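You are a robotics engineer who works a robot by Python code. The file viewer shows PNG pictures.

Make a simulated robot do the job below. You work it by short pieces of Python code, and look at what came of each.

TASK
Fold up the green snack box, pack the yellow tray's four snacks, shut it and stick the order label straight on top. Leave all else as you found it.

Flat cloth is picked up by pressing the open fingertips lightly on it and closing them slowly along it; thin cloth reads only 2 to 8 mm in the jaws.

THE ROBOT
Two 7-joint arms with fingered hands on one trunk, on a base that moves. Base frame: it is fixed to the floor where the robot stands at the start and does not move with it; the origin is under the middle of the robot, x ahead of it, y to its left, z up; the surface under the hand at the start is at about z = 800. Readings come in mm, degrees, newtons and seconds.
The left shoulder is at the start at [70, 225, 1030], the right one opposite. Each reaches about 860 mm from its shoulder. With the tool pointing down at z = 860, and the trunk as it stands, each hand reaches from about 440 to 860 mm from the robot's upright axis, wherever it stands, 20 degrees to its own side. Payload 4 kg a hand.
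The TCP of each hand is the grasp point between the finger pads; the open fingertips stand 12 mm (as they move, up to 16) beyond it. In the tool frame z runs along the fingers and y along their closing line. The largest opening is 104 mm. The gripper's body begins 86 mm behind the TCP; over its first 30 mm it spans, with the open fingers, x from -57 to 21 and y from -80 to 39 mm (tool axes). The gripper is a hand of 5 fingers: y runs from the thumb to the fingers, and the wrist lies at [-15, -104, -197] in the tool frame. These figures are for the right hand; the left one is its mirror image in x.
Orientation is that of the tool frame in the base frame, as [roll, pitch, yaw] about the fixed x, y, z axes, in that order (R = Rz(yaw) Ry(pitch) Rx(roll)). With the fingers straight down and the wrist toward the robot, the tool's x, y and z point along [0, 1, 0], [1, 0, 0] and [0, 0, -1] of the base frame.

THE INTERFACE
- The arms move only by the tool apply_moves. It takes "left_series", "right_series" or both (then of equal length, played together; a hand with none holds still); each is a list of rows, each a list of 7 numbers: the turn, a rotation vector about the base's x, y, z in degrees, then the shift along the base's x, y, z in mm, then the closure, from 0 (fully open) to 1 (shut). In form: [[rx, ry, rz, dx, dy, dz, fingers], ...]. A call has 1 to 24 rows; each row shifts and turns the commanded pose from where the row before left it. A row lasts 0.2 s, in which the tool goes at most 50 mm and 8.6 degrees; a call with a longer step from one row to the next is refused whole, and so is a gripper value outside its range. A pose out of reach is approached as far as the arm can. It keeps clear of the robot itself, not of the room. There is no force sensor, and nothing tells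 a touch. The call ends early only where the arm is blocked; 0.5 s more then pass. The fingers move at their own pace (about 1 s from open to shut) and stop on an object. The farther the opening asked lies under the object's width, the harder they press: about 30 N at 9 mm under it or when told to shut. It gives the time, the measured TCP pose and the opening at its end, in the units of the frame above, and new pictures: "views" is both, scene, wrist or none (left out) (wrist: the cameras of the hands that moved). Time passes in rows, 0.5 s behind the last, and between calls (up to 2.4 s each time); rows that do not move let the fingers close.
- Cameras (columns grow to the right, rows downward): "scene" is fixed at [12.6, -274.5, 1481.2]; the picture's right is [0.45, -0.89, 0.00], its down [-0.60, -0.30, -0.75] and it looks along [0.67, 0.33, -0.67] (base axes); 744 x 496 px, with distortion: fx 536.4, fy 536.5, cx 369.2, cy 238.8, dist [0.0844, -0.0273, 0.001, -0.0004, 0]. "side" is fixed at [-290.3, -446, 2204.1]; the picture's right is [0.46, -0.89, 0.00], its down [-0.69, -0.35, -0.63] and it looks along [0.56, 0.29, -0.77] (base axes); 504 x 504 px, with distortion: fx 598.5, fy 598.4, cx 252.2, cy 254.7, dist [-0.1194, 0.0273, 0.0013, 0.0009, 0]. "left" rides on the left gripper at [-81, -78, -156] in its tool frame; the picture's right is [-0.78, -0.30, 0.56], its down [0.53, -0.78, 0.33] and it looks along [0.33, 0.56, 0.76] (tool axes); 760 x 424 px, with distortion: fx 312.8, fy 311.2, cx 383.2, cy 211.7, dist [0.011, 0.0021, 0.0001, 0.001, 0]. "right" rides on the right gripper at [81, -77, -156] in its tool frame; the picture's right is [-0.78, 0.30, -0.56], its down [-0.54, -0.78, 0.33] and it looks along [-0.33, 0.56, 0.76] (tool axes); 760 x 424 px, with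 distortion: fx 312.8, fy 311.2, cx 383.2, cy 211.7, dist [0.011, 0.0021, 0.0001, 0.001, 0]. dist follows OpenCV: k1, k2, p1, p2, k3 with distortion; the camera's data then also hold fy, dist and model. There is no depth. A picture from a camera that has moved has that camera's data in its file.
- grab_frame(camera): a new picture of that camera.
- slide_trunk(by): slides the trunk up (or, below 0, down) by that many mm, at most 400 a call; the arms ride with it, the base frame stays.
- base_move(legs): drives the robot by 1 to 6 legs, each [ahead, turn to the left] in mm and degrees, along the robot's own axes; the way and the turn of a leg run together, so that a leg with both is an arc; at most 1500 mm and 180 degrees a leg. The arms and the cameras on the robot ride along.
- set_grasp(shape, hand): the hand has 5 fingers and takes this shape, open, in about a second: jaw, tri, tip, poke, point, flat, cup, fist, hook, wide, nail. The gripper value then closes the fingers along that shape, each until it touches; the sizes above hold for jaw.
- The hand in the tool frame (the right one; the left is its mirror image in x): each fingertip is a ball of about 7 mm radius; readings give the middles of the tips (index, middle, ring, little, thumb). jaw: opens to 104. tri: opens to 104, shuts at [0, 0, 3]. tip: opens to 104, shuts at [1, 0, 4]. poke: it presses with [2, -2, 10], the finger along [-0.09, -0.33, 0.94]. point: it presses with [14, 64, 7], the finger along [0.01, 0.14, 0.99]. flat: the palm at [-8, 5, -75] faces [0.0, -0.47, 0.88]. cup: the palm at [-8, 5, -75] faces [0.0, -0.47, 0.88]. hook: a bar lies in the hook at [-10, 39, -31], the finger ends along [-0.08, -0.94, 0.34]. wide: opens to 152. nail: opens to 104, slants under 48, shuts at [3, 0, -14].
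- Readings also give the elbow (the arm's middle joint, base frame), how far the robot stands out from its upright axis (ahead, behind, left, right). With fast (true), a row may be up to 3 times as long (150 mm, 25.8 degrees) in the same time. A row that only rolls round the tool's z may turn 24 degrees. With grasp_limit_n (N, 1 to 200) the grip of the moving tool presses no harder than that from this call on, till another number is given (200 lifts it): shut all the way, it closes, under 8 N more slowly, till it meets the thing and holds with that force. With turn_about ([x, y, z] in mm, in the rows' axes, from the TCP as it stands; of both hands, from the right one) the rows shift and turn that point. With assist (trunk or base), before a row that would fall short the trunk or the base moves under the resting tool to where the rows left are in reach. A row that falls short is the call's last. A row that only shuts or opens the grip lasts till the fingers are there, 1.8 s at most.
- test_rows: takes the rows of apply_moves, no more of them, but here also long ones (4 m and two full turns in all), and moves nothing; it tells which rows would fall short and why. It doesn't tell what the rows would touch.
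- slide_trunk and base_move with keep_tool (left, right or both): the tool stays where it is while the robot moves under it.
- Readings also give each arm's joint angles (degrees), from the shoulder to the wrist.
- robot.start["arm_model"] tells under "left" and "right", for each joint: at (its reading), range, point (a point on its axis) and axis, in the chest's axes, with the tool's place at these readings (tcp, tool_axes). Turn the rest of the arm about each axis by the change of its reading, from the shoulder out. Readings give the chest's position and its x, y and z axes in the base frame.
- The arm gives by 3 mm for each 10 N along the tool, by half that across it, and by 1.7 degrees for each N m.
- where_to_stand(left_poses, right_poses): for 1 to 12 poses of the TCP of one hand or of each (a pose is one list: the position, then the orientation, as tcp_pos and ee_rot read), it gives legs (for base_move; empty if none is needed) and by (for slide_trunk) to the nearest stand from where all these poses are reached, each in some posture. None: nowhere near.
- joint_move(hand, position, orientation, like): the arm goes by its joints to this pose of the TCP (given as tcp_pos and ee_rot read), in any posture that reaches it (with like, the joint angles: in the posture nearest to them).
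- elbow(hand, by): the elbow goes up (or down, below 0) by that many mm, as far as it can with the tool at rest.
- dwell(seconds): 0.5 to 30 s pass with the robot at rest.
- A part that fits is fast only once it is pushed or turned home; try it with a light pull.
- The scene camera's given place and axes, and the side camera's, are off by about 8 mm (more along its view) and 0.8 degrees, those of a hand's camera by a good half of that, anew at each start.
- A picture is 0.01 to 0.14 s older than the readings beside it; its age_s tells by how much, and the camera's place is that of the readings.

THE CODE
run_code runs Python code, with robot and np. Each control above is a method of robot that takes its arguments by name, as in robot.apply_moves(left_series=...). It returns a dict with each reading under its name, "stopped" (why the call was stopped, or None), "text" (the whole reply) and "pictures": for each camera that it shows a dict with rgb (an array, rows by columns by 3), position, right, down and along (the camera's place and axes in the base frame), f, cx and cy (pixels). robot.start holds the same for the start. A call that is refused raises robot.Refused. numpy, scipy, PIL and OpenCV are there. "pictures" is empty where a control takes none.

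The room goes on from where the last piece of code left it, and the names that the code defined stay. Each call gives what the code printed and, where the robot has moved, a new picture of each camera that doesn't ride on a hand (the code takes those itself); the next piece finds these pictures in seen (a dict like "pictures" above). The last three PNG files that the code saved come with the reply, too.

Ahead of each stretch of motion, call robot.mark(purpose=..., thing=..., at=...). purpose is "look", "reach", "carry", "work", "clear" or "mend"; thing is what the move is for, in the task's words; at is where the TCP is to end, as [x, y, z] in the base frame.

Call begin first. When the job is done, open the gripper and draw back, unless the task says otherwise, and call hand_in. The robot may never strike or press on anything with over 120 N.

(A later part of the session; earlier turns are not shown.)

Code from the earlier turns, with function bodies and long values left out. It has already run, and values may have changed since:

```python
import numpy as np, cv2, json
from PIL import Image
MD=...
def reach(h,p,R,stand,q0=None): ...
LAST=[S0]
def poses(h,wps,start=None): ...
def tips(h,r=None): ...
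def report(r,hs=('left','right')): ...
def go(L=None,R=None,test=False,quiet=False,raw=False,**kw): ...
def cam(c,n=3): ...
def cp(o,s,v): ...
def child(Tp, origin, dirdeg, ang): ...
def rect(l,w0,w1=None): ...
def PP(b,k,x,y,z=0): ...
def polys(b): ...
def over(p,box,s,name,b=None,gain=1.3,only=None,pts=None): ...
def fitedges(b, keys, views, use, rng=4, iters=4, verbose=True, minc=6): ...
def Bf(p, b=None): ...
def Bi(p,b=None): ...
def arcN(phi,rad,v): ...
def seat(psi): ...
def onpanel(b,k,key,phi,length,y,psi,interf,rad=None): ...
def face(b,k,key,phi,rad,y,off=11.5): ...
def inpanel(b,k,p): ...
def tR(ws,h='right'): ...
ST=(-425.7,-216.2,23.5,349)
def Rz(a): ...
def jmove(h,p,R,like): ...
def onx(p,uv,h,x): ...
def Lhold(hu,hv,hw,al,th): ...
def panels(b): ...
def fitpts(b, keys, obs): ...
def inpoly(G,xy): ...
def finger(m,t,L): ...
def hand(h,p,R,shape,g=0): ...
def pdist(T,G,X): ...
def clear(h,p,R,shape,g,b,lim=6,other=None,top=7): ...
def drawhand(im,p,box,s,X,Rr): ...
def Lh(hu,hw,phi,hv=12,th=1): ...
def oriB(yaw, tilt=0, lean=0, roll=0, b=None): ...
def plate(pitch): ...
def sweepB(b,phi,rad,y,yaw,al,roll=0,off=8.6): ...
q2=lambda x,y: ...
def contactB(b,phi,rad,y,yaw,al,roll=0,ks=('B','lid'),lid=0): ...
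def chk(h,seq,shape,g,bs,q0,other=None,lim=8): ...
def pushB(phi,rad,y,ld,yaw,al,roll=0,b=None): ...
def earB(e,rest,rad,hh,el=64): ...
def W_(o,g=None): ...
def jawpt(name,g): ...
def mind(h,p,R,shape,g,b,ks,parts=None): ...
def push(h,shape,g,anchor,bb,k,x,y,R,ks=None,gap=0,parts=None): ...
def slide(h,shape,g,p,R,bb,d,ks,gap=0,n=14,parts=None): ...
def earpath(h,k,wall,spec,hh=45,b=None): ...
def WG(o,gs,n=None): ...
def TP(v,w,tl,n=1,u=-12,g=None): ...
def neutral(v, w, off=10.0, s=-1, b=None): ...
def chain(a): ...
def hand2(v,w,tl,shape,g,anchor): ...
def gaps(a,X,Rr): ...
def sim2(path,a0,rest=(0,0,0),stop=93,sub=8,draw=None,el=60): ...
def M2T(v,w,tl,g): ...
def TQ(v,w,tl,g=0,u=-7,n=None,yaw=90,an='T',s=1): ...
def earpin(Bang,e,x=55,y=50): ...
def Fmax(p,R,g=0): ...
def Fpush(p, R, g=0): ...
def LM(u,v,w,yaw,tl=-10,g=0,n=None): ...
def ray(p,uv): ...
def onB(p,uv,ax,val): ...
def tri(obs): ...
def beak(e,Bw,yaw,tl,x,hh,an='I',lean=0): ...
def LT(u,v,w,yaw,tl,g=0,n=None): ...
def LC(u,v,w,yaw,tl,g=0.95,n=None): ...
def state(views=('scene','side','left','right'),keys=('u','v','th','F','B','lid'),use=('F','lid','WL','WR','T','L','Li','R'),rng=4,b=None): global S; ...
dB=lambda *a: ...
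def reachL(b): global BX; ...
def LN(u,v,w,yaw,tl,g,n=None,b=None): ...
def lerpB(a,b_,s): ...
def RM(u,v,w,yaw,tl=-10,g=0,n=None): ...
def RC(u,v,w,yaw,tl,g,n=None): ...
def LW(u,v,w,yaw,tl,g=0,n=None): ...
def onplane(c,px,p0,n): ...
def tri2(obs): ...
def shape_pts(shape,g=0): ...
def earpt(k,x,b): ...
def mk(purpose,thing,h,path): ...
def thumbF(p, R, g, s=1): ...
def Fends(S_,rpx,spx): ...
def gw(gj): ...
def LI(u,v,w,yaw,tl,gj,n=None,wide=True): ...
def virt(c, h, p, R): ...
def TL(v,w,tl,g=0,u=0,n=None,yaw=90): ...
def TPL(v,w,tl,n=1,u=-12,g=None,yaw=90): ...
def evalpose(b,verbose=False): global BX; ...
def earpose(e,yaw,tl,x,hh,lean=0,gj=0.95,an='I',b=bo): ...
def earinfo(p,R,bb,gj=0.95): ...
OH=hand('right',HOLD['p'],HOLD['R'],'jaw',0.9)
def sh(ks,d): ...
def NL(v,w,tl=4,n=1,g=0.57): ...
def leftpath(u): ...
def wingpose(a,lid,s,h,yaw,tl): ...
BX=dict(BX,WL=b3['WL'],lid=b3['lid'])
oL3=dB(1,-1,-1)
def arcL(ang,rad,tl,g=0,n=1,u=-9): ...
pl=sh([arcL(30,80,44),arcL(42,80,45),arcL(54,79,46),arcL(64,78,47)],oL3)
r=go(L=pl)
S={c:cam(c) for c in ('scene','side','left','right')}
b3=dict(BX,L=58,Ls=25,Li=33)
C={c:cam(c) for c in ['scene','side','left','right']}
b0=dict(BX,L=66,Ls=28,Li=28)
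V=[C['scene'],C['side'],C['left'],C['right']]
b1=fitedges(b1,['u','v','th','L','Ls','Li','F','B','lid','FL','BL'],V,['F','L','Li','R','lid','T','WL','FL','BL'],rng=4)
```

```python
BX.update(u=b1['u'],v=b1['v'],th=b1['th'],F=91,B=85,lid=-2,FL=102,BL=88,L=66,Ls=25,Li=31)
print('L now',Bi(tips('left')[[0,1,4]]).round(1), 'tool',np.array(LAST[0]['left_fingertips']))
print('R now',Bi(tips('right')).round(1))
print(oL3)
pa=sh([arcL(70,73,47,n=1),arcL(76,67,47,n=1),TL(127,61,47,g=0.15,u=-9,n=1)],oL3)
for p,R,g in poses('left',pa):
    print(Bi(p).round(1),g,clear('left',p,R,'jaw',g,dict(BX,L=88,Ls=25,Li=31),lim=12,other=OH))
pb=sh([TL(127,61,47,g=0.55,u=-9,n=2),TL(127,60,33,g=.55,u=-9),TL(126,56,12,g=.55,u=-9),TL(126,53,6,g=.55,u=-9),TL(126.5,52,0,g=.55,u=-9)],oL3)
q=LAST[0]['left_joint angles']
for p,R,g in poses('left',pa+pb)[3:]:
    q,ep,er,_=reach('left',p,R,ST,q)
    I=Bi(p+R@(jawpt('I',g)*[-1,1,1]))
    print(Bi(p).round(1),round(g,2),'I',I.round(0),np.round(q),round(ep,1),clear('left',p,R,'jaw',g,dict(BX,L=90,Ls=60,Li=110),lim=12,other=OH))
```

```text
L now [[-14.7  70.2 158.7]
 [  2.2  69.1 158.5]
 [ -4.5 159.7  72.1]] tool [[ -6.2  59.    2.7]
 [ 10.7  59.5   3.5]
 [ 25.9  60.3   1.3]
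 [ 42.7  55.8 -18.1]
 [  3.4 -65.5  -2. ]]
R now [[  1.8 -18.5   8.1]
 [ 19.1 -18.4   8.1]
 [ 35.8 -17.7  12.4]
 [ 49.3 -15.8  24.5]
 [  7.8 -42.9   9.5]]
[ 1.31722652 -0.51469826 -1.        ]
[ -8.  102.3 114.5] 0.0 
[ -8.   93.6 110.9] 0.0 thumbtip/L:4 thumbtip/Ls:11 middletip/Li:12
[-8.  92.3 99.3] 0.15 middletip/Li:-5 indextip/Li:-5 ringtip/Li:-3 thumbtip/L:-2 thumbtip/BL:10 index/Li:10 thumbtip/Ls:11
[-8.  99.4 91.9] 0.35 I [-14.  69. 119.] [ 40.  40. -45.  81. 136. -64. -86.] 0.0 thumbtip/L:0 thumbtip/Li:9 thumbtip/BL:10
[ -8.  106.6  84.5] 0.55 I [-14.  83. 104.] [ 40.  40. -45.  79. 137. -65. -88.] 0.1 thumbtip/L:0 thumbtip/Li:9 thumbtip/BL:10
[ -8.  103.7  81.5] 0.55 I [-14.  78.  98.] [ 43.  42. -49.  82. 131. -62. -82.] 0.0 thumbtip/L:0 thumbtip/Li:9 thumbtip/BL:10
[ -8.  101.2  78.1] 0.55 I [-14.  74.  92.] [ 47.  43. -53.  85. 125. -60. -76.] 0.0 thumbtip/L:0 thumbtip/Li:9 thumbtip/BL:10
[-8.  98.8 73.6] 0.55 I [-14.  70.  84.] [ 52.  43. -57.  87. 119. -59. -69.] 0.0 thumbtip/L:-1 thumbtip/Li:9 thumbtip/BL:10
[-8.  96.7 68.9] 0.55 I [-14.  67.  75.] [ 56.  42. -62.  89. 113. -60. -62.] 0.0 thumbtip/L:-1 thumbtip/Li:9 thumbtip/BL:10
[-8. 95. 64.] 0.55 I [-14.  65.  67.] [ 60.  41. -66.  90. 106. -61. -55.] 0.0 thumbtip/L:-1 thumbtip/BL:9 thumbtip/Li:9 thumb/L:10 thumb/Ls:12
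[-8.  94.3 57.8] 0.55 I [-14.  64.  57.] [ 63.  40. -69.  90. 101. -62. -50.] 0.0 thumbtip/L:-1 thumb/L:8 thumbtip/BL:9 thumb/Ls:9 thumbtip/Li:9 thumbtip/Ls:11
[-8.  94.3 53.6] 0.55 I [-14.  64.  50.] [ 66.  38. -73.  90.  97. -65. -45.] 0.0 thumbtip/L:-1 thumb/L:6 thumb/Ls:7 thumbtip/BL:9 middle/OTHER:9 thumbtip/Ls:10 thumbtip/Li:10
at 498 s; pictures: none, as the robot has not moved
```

```python
print(MD['left']['range'] if 'range' in MD['left'] else MD['left'].keys())
pa=sh([arcL(70,75,50,n=1),arcL(76,70,53,n=1),TL(127,64,55,g=0,u=-9,n=1)],oL3)
q=LAST[0]['left_joint angles']
for (p,R,g),Lw in zip(poses('left',pa),(73,80,86)):
    q,ep,er,_=reach('left',p,R,ST,q)
    I=Bi(p+R@(jawpt('I',g)*[-1,1,1]))
    print(Bi(p).round(1),g,'I',I.round(0),np.round(q),round(ep,1),clear('left',p,R,'jaw',g,dict(BX,L=Lw,Ls=25,Li=31),lim=20,other=OH))
go(L=pa,test=True)
```

```text
dict_keys(['at', 'rg', 'pt', 'ax', 'tcp', 'R'])
[ -8.  105.4 118.3] 0.0 I [-14.  65. 162.] [ 41.  41. -43.  82. 139. -65. -85.] 0.0 thumbtip/L:-6 thumbtip/Ls:-3 thumbtip/Li:1 thumb/Ls:9 thumb/Li:9 thumb/L:10 index/Li:17
[ -8.   99.2 117.6] 0.0 I [-14.  61. 163.] [ 39.  39. -42.  81. 141. -65. -88.] 0.0 thumbtip/L:-5 thumbtip/Ls:1 thumbtip/Li:6 thumb/L:10 thumb/Ls:10 thumb/Li:11 thumbtip/BL:15
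[ -8.   93.5 112.9] 0.0 I [-14.  57. 159.] [ 38.  38. -42.  79. 142. -65. -90.] 0.1 thumbtip/L:-5 thumbtip/Ls:7 thumbtip/BL:11 thumb/L:11 thumb/Ls:11 thumbtip/Li:12 thumb/Li:14
3 rows; every row is in reach
left fingertips at the last pose, as now bent (base frame): [[516.0, 47.0, 962.0], [533.0, 46.0, 961.0], [549.0, 48.0, 964.0], [564.0, 66.0, 971.0], [520.0, 115.0, 868.0]]
at 500 s; pictures: scene, side
```

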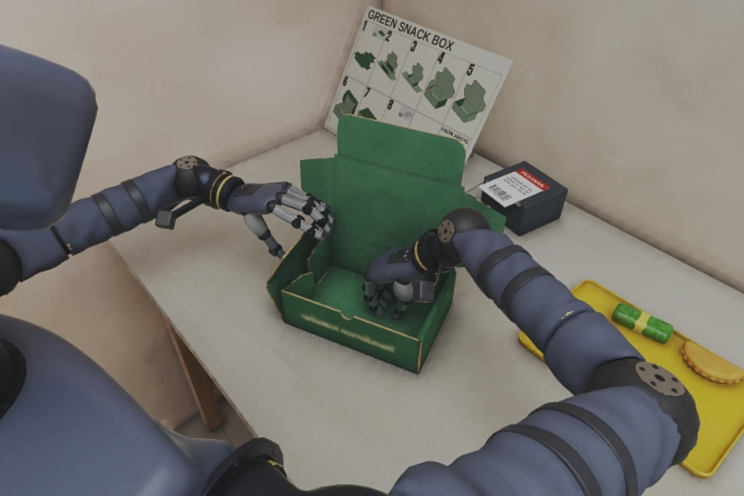

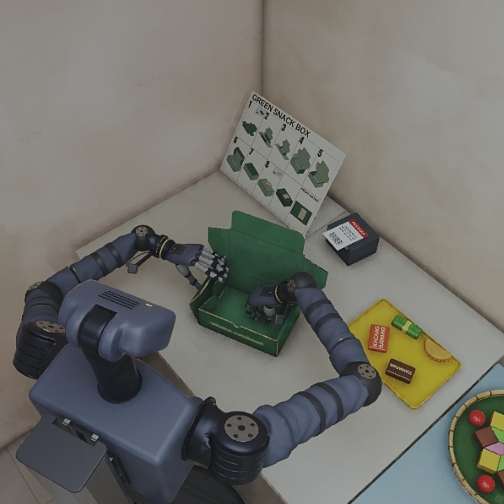

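```python
mk('work','green snack box: left side wall','left',pa)
r=go(L=pa)
print(Bi(tips('left')[[0,1,4]]).round(1))
C={c:cam(c) for c in ['scene','side','left','right']}
V=list(C.values())
b1=fitedges(dict(BX,L=84,Ls=25,Li=31),['u','v','th','L','Li'],V,['F','L','Li','R','lid','T','WL'],rng=6)
b1=fitedges(b1,['u','v','th','L','Li','F','B','lid','FL','BL'],V,['F','L','Li','R','lid','T','WL','FL','BL'],rng=4)
over(C['scene'],(240,100,520,390),4,'a.png',b1,only=['L','Li','F','lid'])
over(C['left'],(200,100,700,424),3,'b.png',None)
over(C['right'],(80,0,760,424),2,'c.png',b1,only=['L','Li','FL','BL'])
```

```text
t501.9 left tcp [ 19.   69.4 115.5] err [-3.1 -0.4  2.6] rot [ 0.1 -0.1  0.2] w 91.9 q [38, 38, -43, 80, 143, -65, -90] elb [-363.  270.  150.] chest 1149.8
    tips [[28.2, 33.9, 162.2], [44.0, 40.0, 162.2], [6.2, 98.4, 69.0]] tool [[-6.2, 59.0, 2.7], [10.7, 59.5, 3.5], [0.1, -56.3, 0.8]]
[[-17.2  58.2 162.2]
 [ -0.3  57.3 162.2]
 [-10.9 126.1  69. ]]
{'u': 67.5, 'v': -12.4, 'th': 24.1, 'L': 88.0, 'Li': 22.8} n 956 med 0.73
{'u': 67.4, 'v': -12.3, 'th': 24.4, 'L': 88.1, 'Li': 22.6, 'F': 89.3, 'B': 84.3, 'lid': -1.6, 'FL': 104.1, 'BL': 91.9} n 1013 med 0.51
at 507 s; pictures: scene, side, a.png, b.png, c.png
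```

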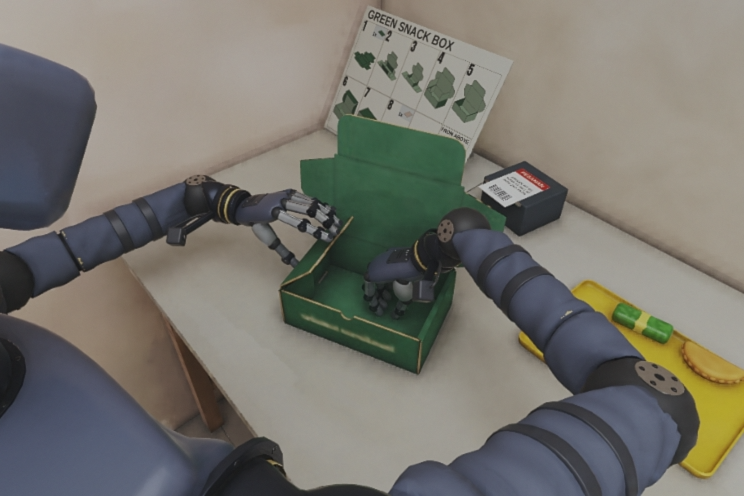

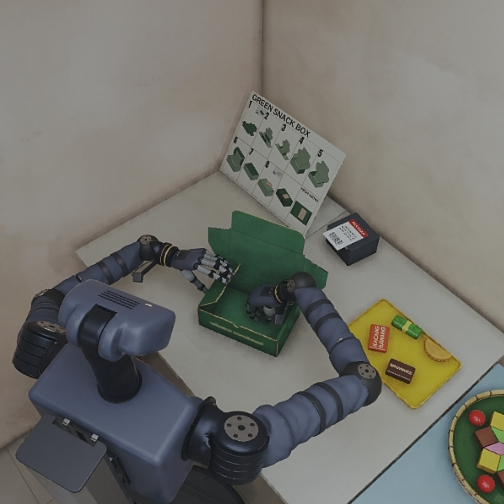

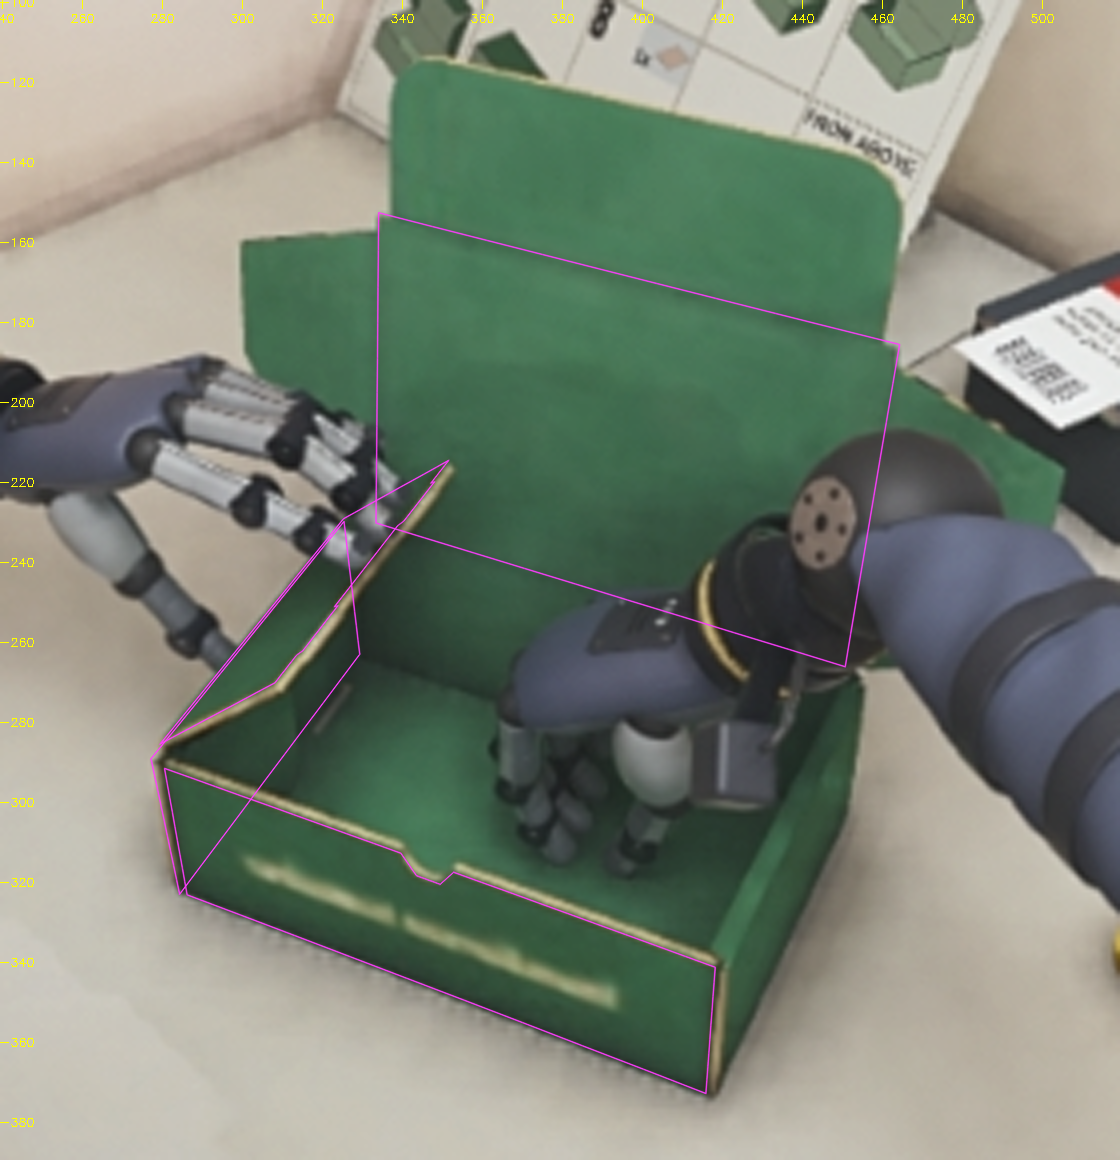

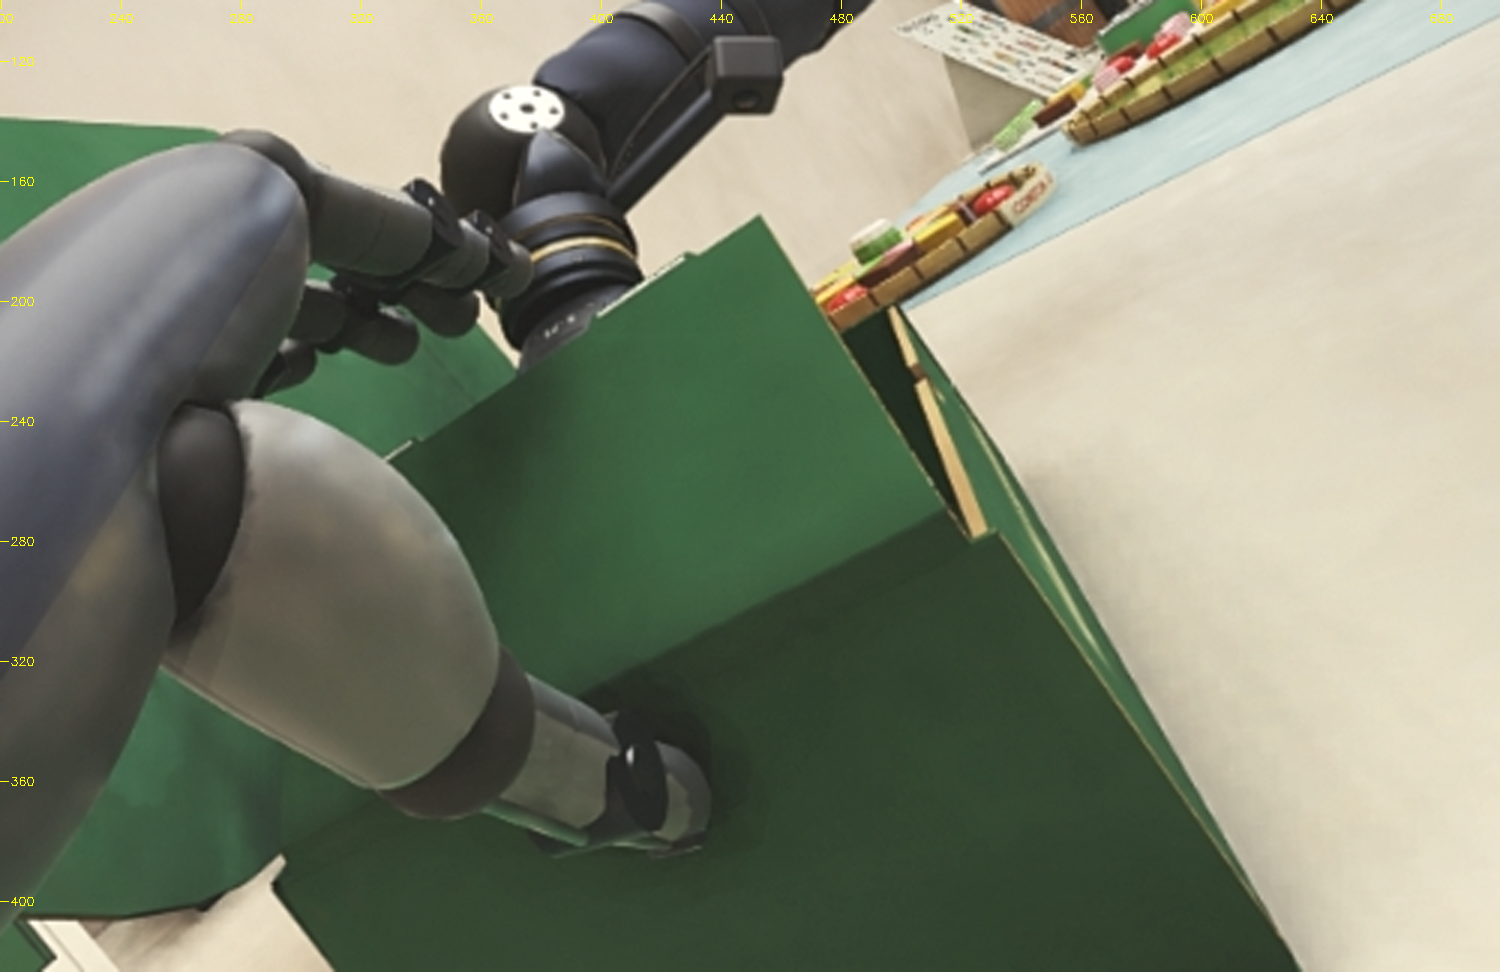

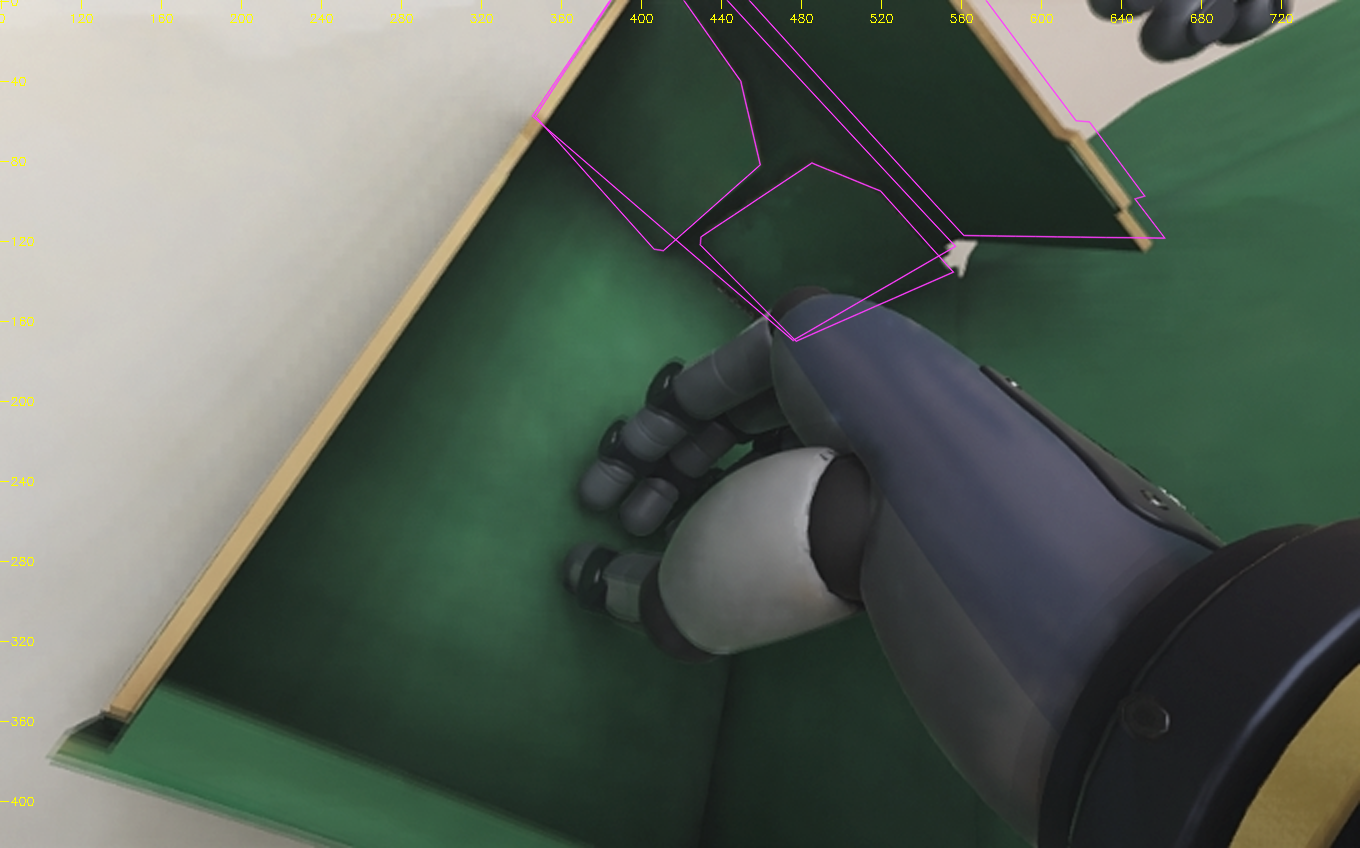

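```python
BX.update(u=67.4,v=-12.3,th=24.3,L=88,Li=26,F=90,B=84.5)
oL3=dB(2,0,-2)
pb=sh([TL(127,63,51,g=0.25,u=-9,n=1),TL(127,62,45,g=0.42,u=-9,n=1),TL(127,61,37,g=.46,u=-9,n=1),TL(126.5,60,29,g=.48,u=-9,n=1),TL(126.5,58,21,g=.51,u=-9,n=1),TL(126,56,13,g=.55,u=-9,n=1)],oL3)
q=LAST[0]['left_joint angles']
for p,R,g in poses('left',pb):
    q,ep,er,_=reach('left',p,R,ST,q)
    I=Bi(p+R@(jawpt('I',g)*[-1,1,1]))
    print(Bi(p).round(1),round(g,2),'I',I.round(0),np.round(q),round(ep,1),clear('left',p,R,'jaw',g,dict(BX,L=90,Ls=60,Li=110),lim=12,other=OH))
mk('work','green snack box: left inner wall','left',pb)
r=go(L=pb)
print(Bi(tips('left')[[0,1,4]]).round(1))
C={c:cam(c) for c in ['scene','side','left','right']}
V=list(C.values())
b1=fitedges(dict(BX,L=88,Ls=60,Li=55),['u','v','th','Li'],V,['F','L','Li','R','lid','T','WL'],rng=6)
b1=fitedges(b1,['u','v','th','L','Li','F','B','lid'],V,['F','L','Li','R','lid','T','WL'],rng=4)
over(C['scene'],(240,100,520,390),4,'a.png',b1,only=['L','Li','F','lid'])
over(C['left'],(200,100,700,424),3,'b.png',None)
over(C['right'],(80,0,760,424),2,'c.png',b1,only=['L','Li','FL','BL'])
```

```text
[-7.  99.4 98.7] 0.25 I [-13.  68. 132.] [ 39.  39. -44.  79. 140. -65. -89.] 0.0 thumbtip/L:1 thumbtip/BL:10 thumbtip/Li:10
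[ -7.  101.9  88.5] 0.42 I [-13.  73. 112.] [ 42.  41. -47.  81. 136. -63. -86.] 0.0 thumbtip/L:1 thumbtip/BL:10 thumbtip/Li:10
[-7.  99.9 82.5] 0.46 I [-13.  70. 101.] [ 46.  42. -52.  84. 130. -60. -79.] 0.0 thumbtip/L:1 thumbtip/BL:10 thumbtip/Li:10
[-7.  97.3 77. ] 0.48 I [-13.  66.  90.] [ 51.  43. -57.  87. 122. -59. -72.] 0.0 thumbtip/L:0 thumbtip/BL:10 thumbtip/Li:10
[-7.  96.4 70.3] 0.51 I [-13.  65.  79.] [ 56.  43. -62.  88. 115. -59. -64.] 0.0 thumbtip/L:0 thumbtip/BL:10 thumbtip/Li:10
[-7.  96.2 63.5] 0.55 I [-13.  66.  67.] [ 60.  42. -67.  90. 108. -60. -57.] 0.0 thumbtip/L:0 thumbtip/BL:9 thumbtip/Li:10 thumb/L:11
t509.8 left tcp [19.5 71.8 65.3] err [-1.9 -0.7  1.8] rot [ 0.2 -0.1  0.1] w 70.8 q [60, 42, -66, 90, 107, -60, -56] elb [-322.  301.  224.] chest 1148.7
    tips [[29.9, 33.6, 70.0], [46.4, 39.0, 70.3], [4.1, 107.7, 52.3]] tool [[-6.3, 39.1, 4.1], [11.0, 41.0, 4.3], [0.7, -41.0, 4.0]]
[[-15.3  57.3  70. ]
 [  2.   55.4  70.3]
 [ -8.3 135.4  52.3]]
{'u': 67.5, 'v': -11.7, 'th': 24.2, 'Li': 61.8} n 917 med 0.81
{'u': 67.7, 'v': -12.1, 'th': 24.0, 'L': 86.6, 'Li': 63.6, 'F': 89.9, 'B': 85.0, 'lid': -2.0} n 852 med 0.51
at 511 s; pictures: scene, side, a.png, b.png, c.png
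```

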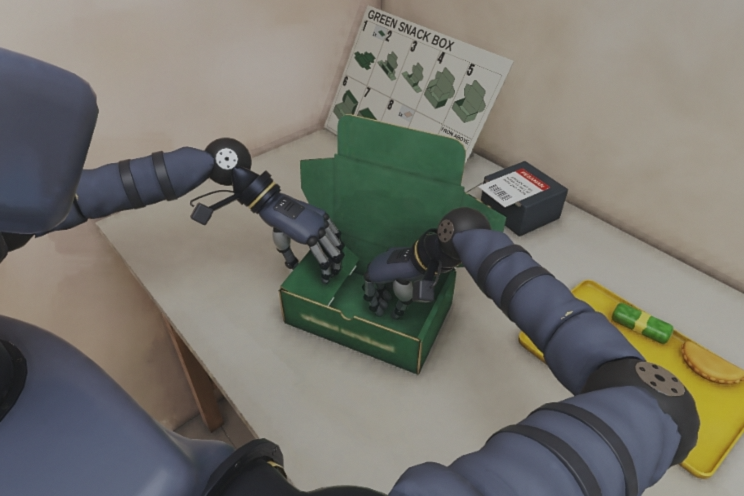

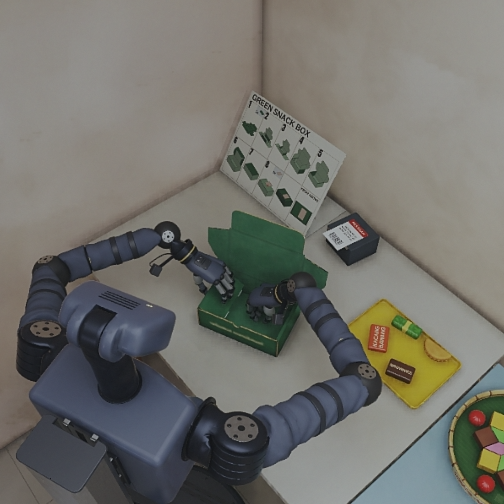

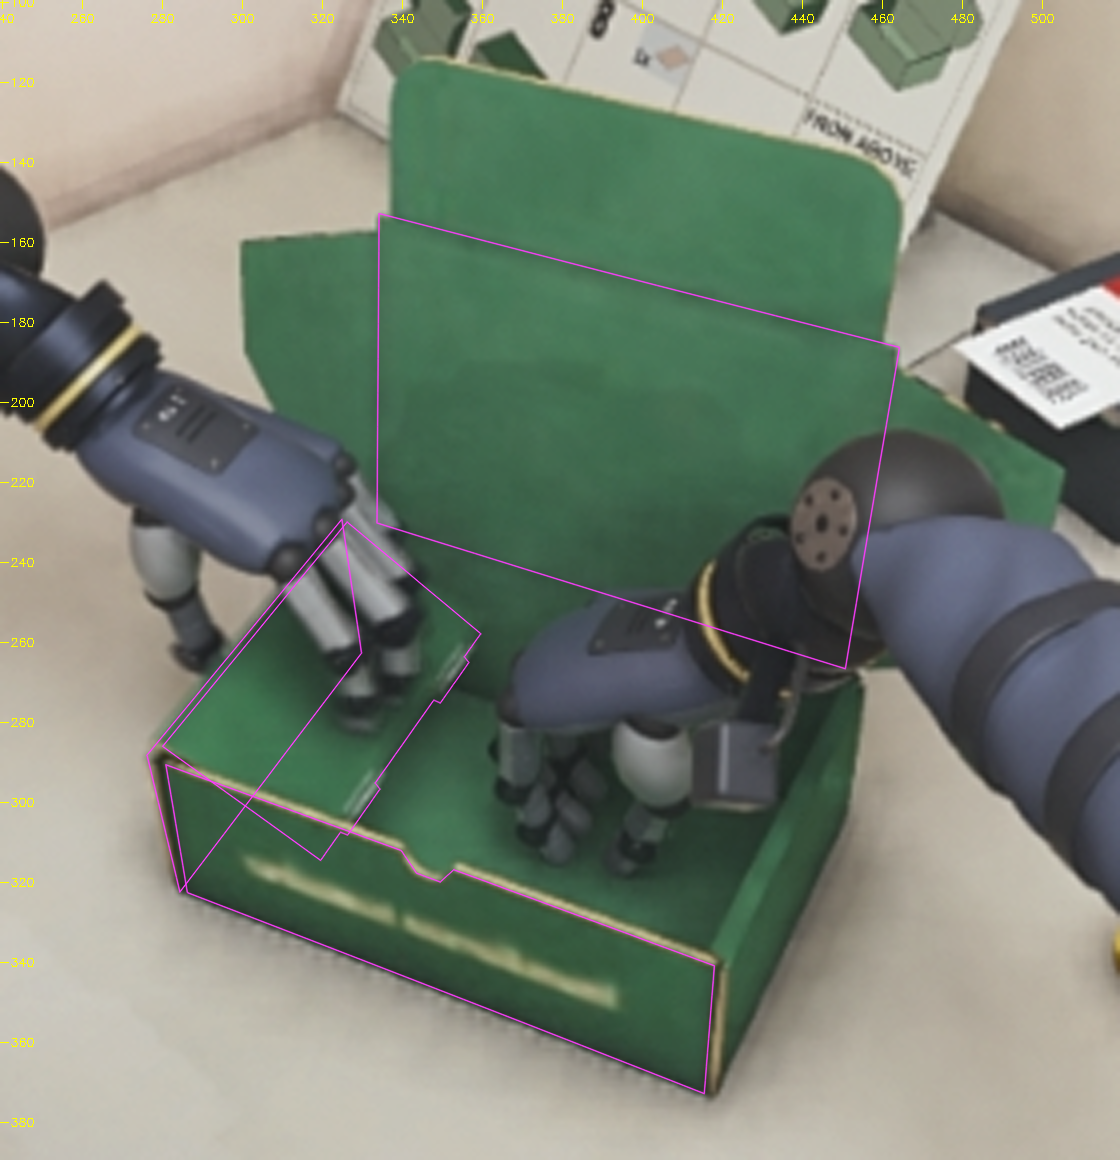

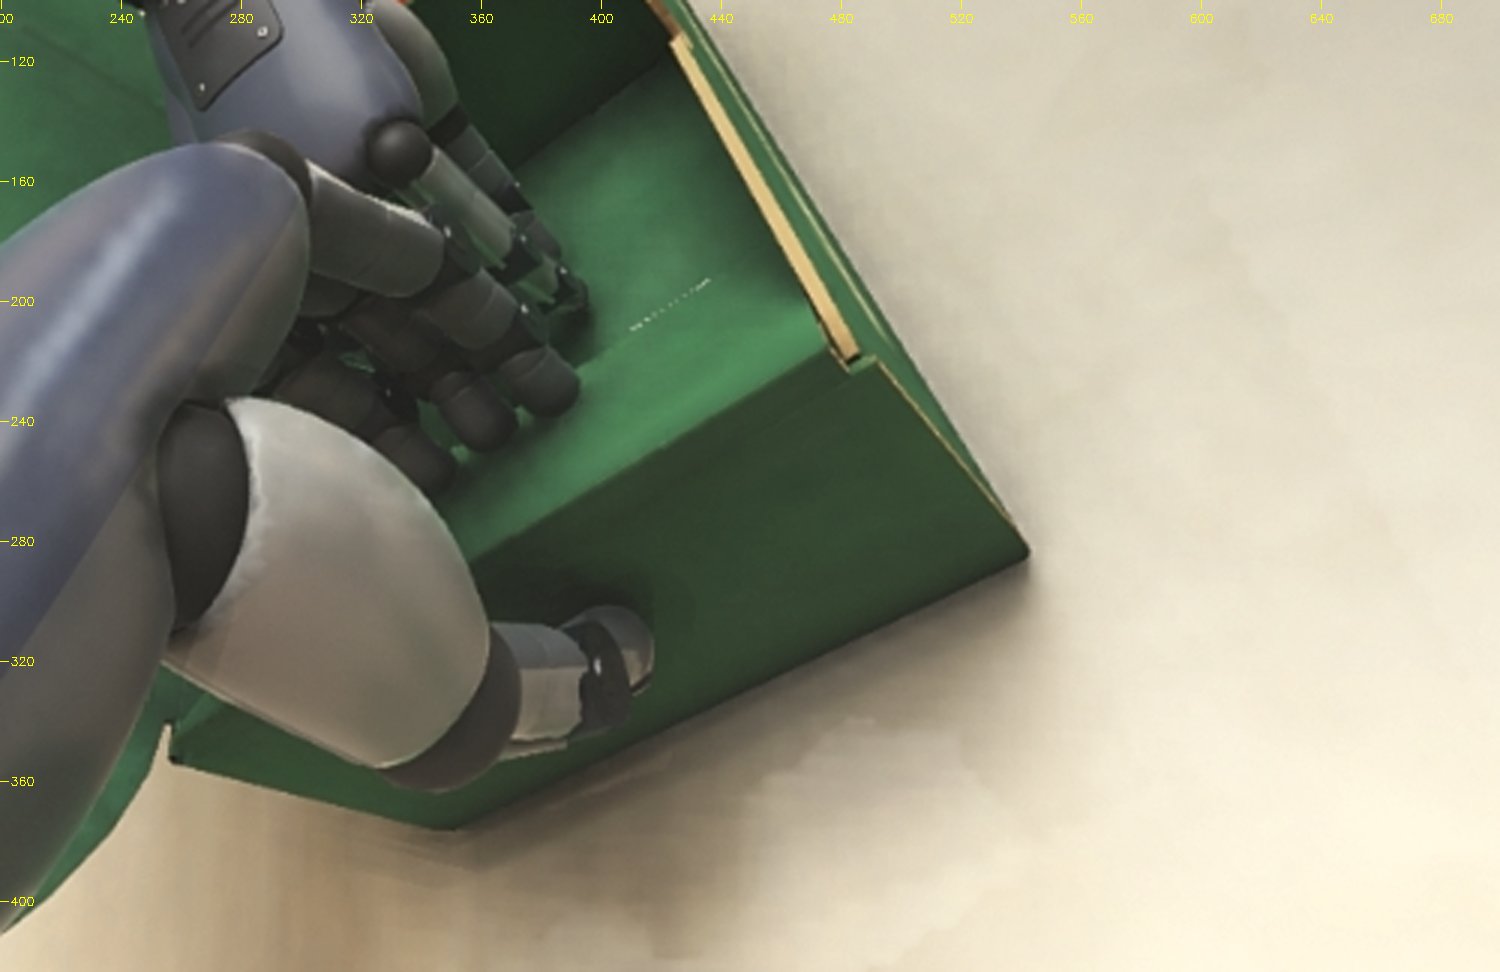

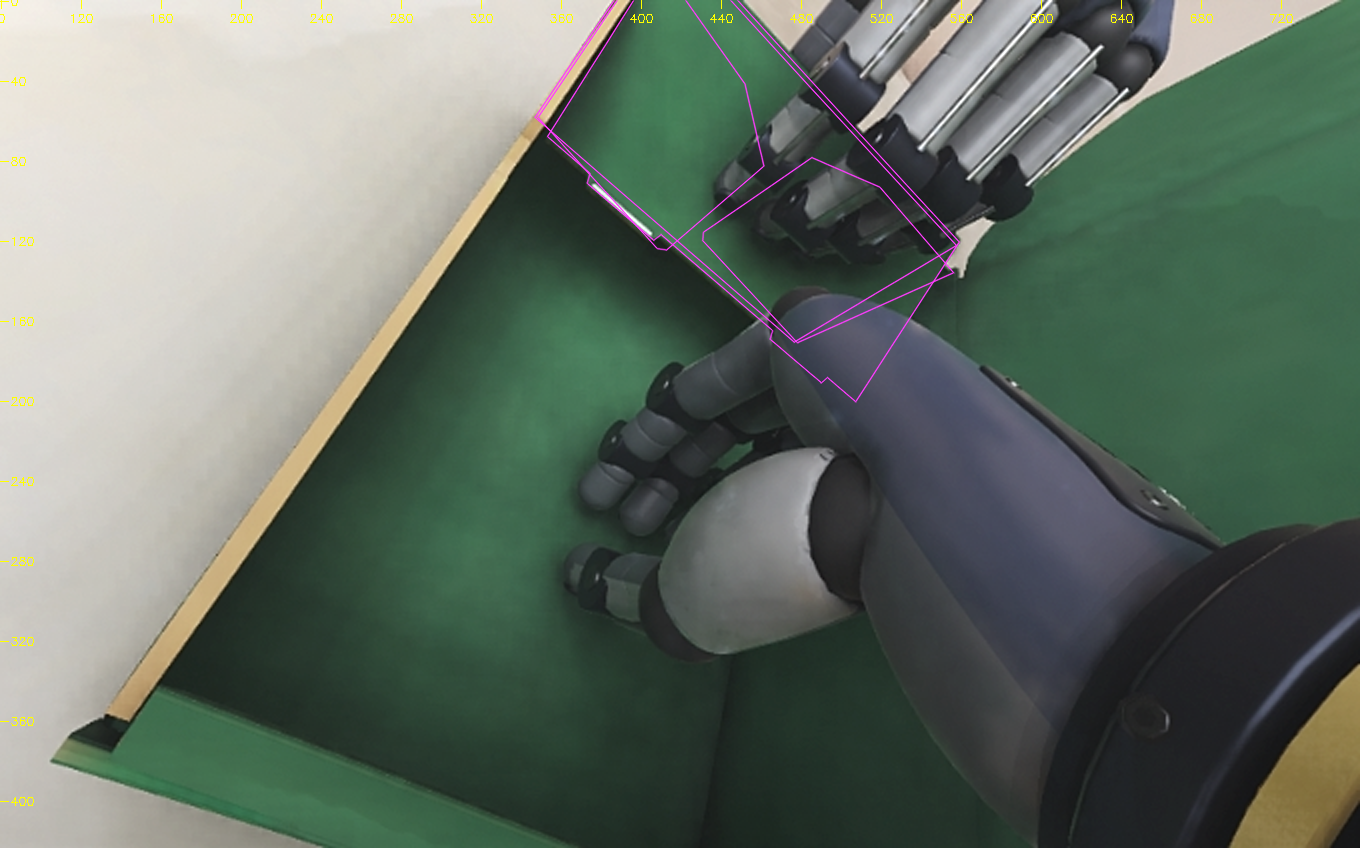

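```python
r=robot.dwell(seconds=0.5) if False else LAST[0]
over(C['left'],(320,160,580,400),4,'a.png',b1,only=['L','Li','F','Ls'],pts=tips('left'))
over(C['side'],(170,200,340,370),6,'b.png',b1,only=['L','Li','F','Ls'],pts=tips('left'))
print(LAST[0]['text'][:1500])
```

```text
t: 509.8
left_tcp_pos: [521.5, 85.8, 866.3]
left_ee_rot: [167.1, -0.2, 1.0]
left_grip_width: 70.8
left_shape: jaw
left_fingertips: [[-6.3, 39.1, 4.1], [11.0, 41.0, 4.3], [27.0, 37.4, 0.4], [40.9, 35.9, -11.2], [0.7, -41.0, 4.0]]
left_joint angles: [59.9, 41.7, -66.0, 90.2, 107.3, -60.0, -55.8]
left_elbow: [298.4, 431.4, 1025.5]
right_tcp_pos: [540.2, -41.0, 815.4]
right_ee_rot: [179.7, 0.4, -179.7]
right_grip_width: 10.8
right_shape: jaw
right_fingertips: [[6.2, 13.0, 4.0], [-11.3, 11.9, 4.6], [-28.0, 12.7, 0.4], [-41.6, 14.7, -11.6], [0.2, -13.3, 3.4]]
right_joint angles: [69.0, 30.1, -81.9, 81.3, 99.6, -57.3, -48.9]
right_elbow: [348.3, -373.4, 1042.8]
left joints allow a turn about the tool's z of: [130.0, -200.0]
trunk travel left (down, up): [-645.0, 295.0]
robot x, y, heading: [-1.1, 2.5, -0.2]
stands out: [609.0, 270.0, 509.0, 446.0]
chest position: [-2.8, 0.4, 1148.7]
chest axes: [[1.0, 0.0001, 0.0028], [-0.0001, 1.0, -0.0001], [-0.0028, 0.0001, 1.0]]
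at 511 s; pictures: a.png, b.png
```

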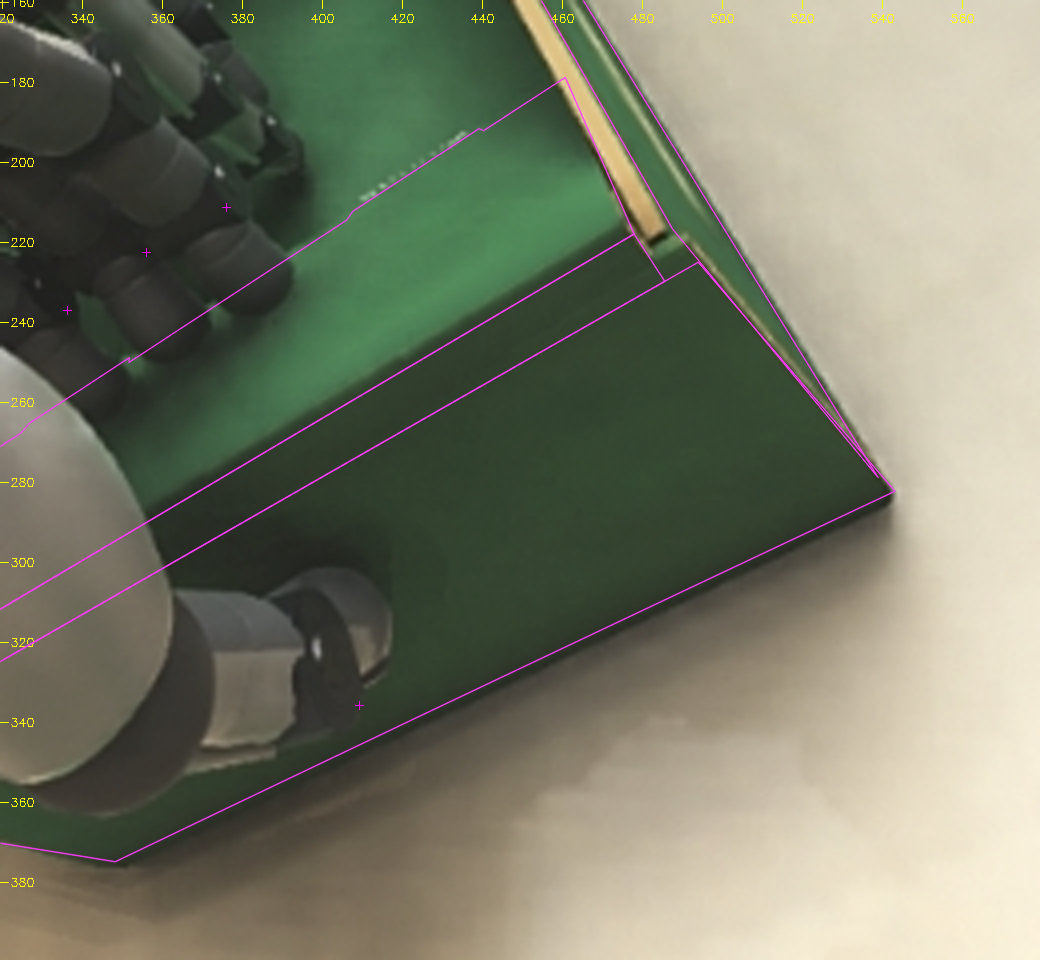

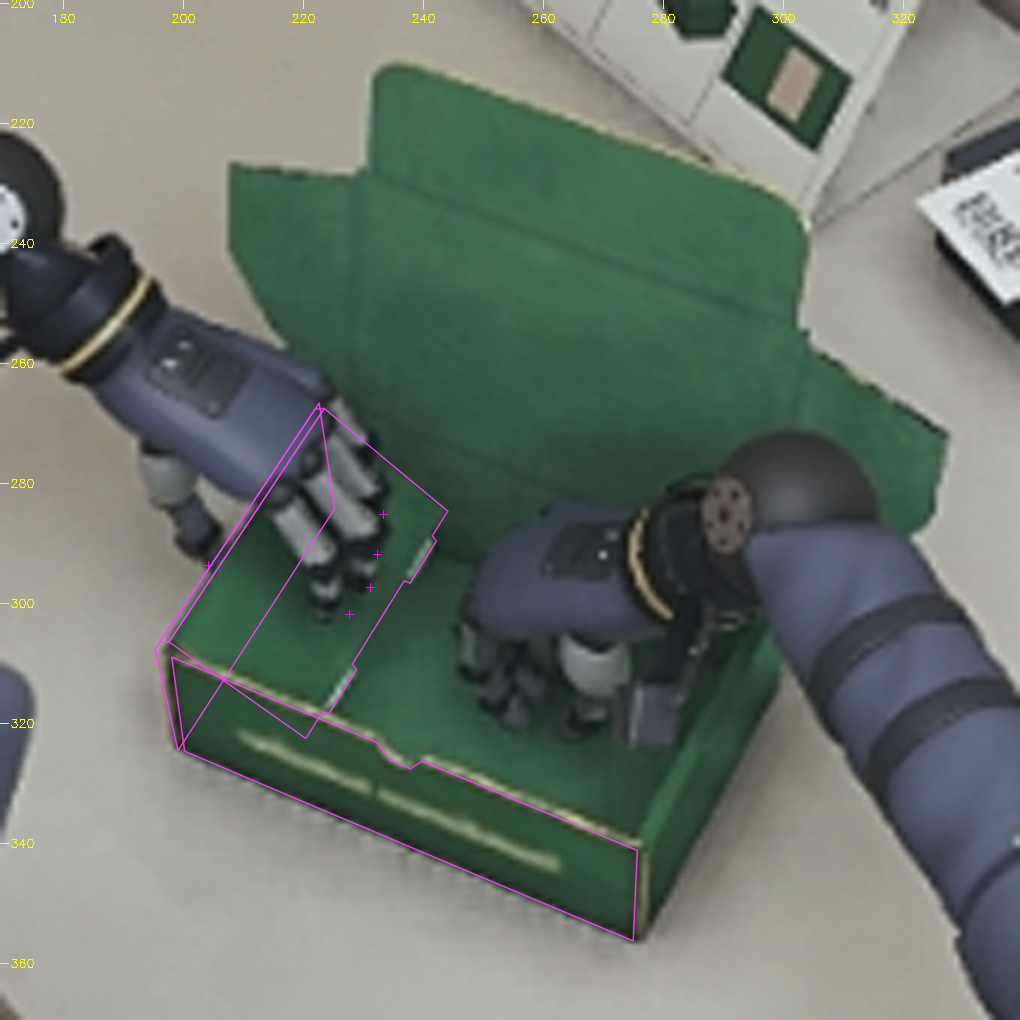

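```python
oL3=dB(2,0,-1.5)
pc=sh([TL(126,53,6,g=.55,u=-9,n=1),TL(126.5,51,0,g=.57,u=-9,n=1),LC(-9,102,39,-90,0,.66,n=2),LC(-9,107.5,34,-90,0,.78,n=2),LC(-9,111.5,31,-90,0,.88,n=2)],oL3)
q=LAST[0]['left_joint angles']
for p,R,g in poses('left',pc):
    q,ep,er,_=reach('left',p,R,ST,q)
    I=Bi(p+R@(jawpt('I',g)*[-1,1,1])); T_=Bi(p+R@(jawpt('T',g)*[-1,1,1]))
    print(Bi(p).round(1),round(g,2),'I',I.round(0),'T',T_.round(0),np.round(q),round(ep,1),clear('left',p,R,'jaw',g,dict(BX,L=90,Ls=80,Li=95),lim=12,other=OH))
mk('work','green snack box: left inner wall','left',pc)
r=go(L=pc)
print(Bi(tips('left')[[0,1,4]]).round(1))
C={c:cam(c) for c in ['scene','side','left','right']}
V=list(C.values())
b1=fitedges(dict(BX,L=88,Ls=75,Li=95),['u','v','th','L','F','B','lid'],V,['F','L','R','lid','T','WL'],rng=4)
over(C['scene'],(240,200,440,390),5,'a.png',None)
over(C['left'],(250,60,650,400),3,'b.png',None)
over(C['right'],(320,0,620,240),4,'c.png',None,gain=2)
```

```text
[-7.  95.3 57.3] 0.55 I [-13.  65.  57.] T [ -7. 126.  52.] [ 63.  40. -70.  90. 102. -62. -50.] 0.0 thumbtip/L:0 thumbtip/Li:8 thumbtip/BL:9 thumb/L:9 thumb/Ls:10
[-7.  96.4 52.1] 0.57 I [-13.  67.  49.] T [ -7. 127.  50.] [ 66.  38. -73.  90.  97. -64. -46.] 0.0 thumbtip/L:0 thumb/L:8 thumbtip/BL:9 thumb/Ls:9 thumbtip/Li:9 middle/OTHER:11 thumbtip/Ls:12
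[-7.  99.2 44.8] 0.61 I [-13.  72.  41.] T [ -7. 127.  42.] [ 66.  38. -73.  90.  97. -64. -47.] 0.1 thumbtip/L:1 thumbtip/BL:9 thumb/L:9 thumbtip/Li:10 thenar/L:11 thenar/Ls:11 thumb/Ls:11
[ -7.  102.   37.5] 0.66 I [-13.  77.  34.] T [ -7. 128.  35.] [ 65.  38. -73.  89.  97. -63. -47.] 0.1 thumbtip/L:1 thumbtip/BL:9 thenar/L:11 thumb/L:11 thenar/Ls:11 thumbtip/Li:11
[ -7.  104.8  35. ] 0.72 I [-13.  83.  31.] T [ -7. 127.  32.] [ 65.  39. -73.  89.  97. -63. -48.] 0.0 thumbtip/L:1 thumbtip/BL:8 indextip/FL:9 middletip/FL:11 thumb/L:11 thumbtip/Li:11
[ -7.  107.5  32.5] 0.78 I [-13.  89.  29.] T [ -7. 127.  30.] [ 64.  39. -73.  89.  97. -63. -48.] 0.0 thumbtip/L:1 indextip/FL:3 middletip/FL:6 thumbtip/BL:8 middletip/Li:9 indextip/Li:10 thumbtip/Li:11
[ -7.  109.5  31. ] 0.83 I [-13.  94.  27.] T [ -7. 126.  28.] [ 64.  39. -73.  89.  97. -63. -49.] 0.0 indextip/FL:-1 thumbtip/L:0 middletip/FL:3 middletip/Li:5 indextip/Li:5 ringtip/Li:6 thumbtip/BL:7
[ -7.  111.5  29.5] 0.88 I [-13.  98.  26.] T [ -7. 126.  27.] [ 64.  39. -73.  89.  97. -63. -49.] 0.0 indextip/FL:-6 thumbtip/L:0 middletip/Li:0 indextip/Li:0 middletip/FL:1 ringtip/Li:1 index/FL:3
t513.5 left tcp [14.4 84.3 33.4] err [-0.7 -2.1  3.9] rot [-0.2 -0.2 -0.2] w 23.2 q [65, 40, -74, 90, 98, -63, -49] elb [-305.  297.  238.] chest 1148.4
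    tips [[16.4, 66.1, 29.4], [31.8, 72.3, 29.0], [8.9, 97.9, 31.9]] tool [[-5.7, 17.4, 4.1], [10.9, 18.0, 4.5], [0.5, -14.7, 1.4]]
[[-14.3  92.4  29.4]
 [  2.3  91.8  29. ]
 [ -8.  124.5  31.9]]
{'u': 68.1, 'v': -12.1, 'th': 24.2, 'L': 90.4, 'F': 90.1, 'B': 85.0, 'lid': -1.3} n 699 med 0.49
at 514 s; pictures: scene, side, a.png, b.png, c.png
```

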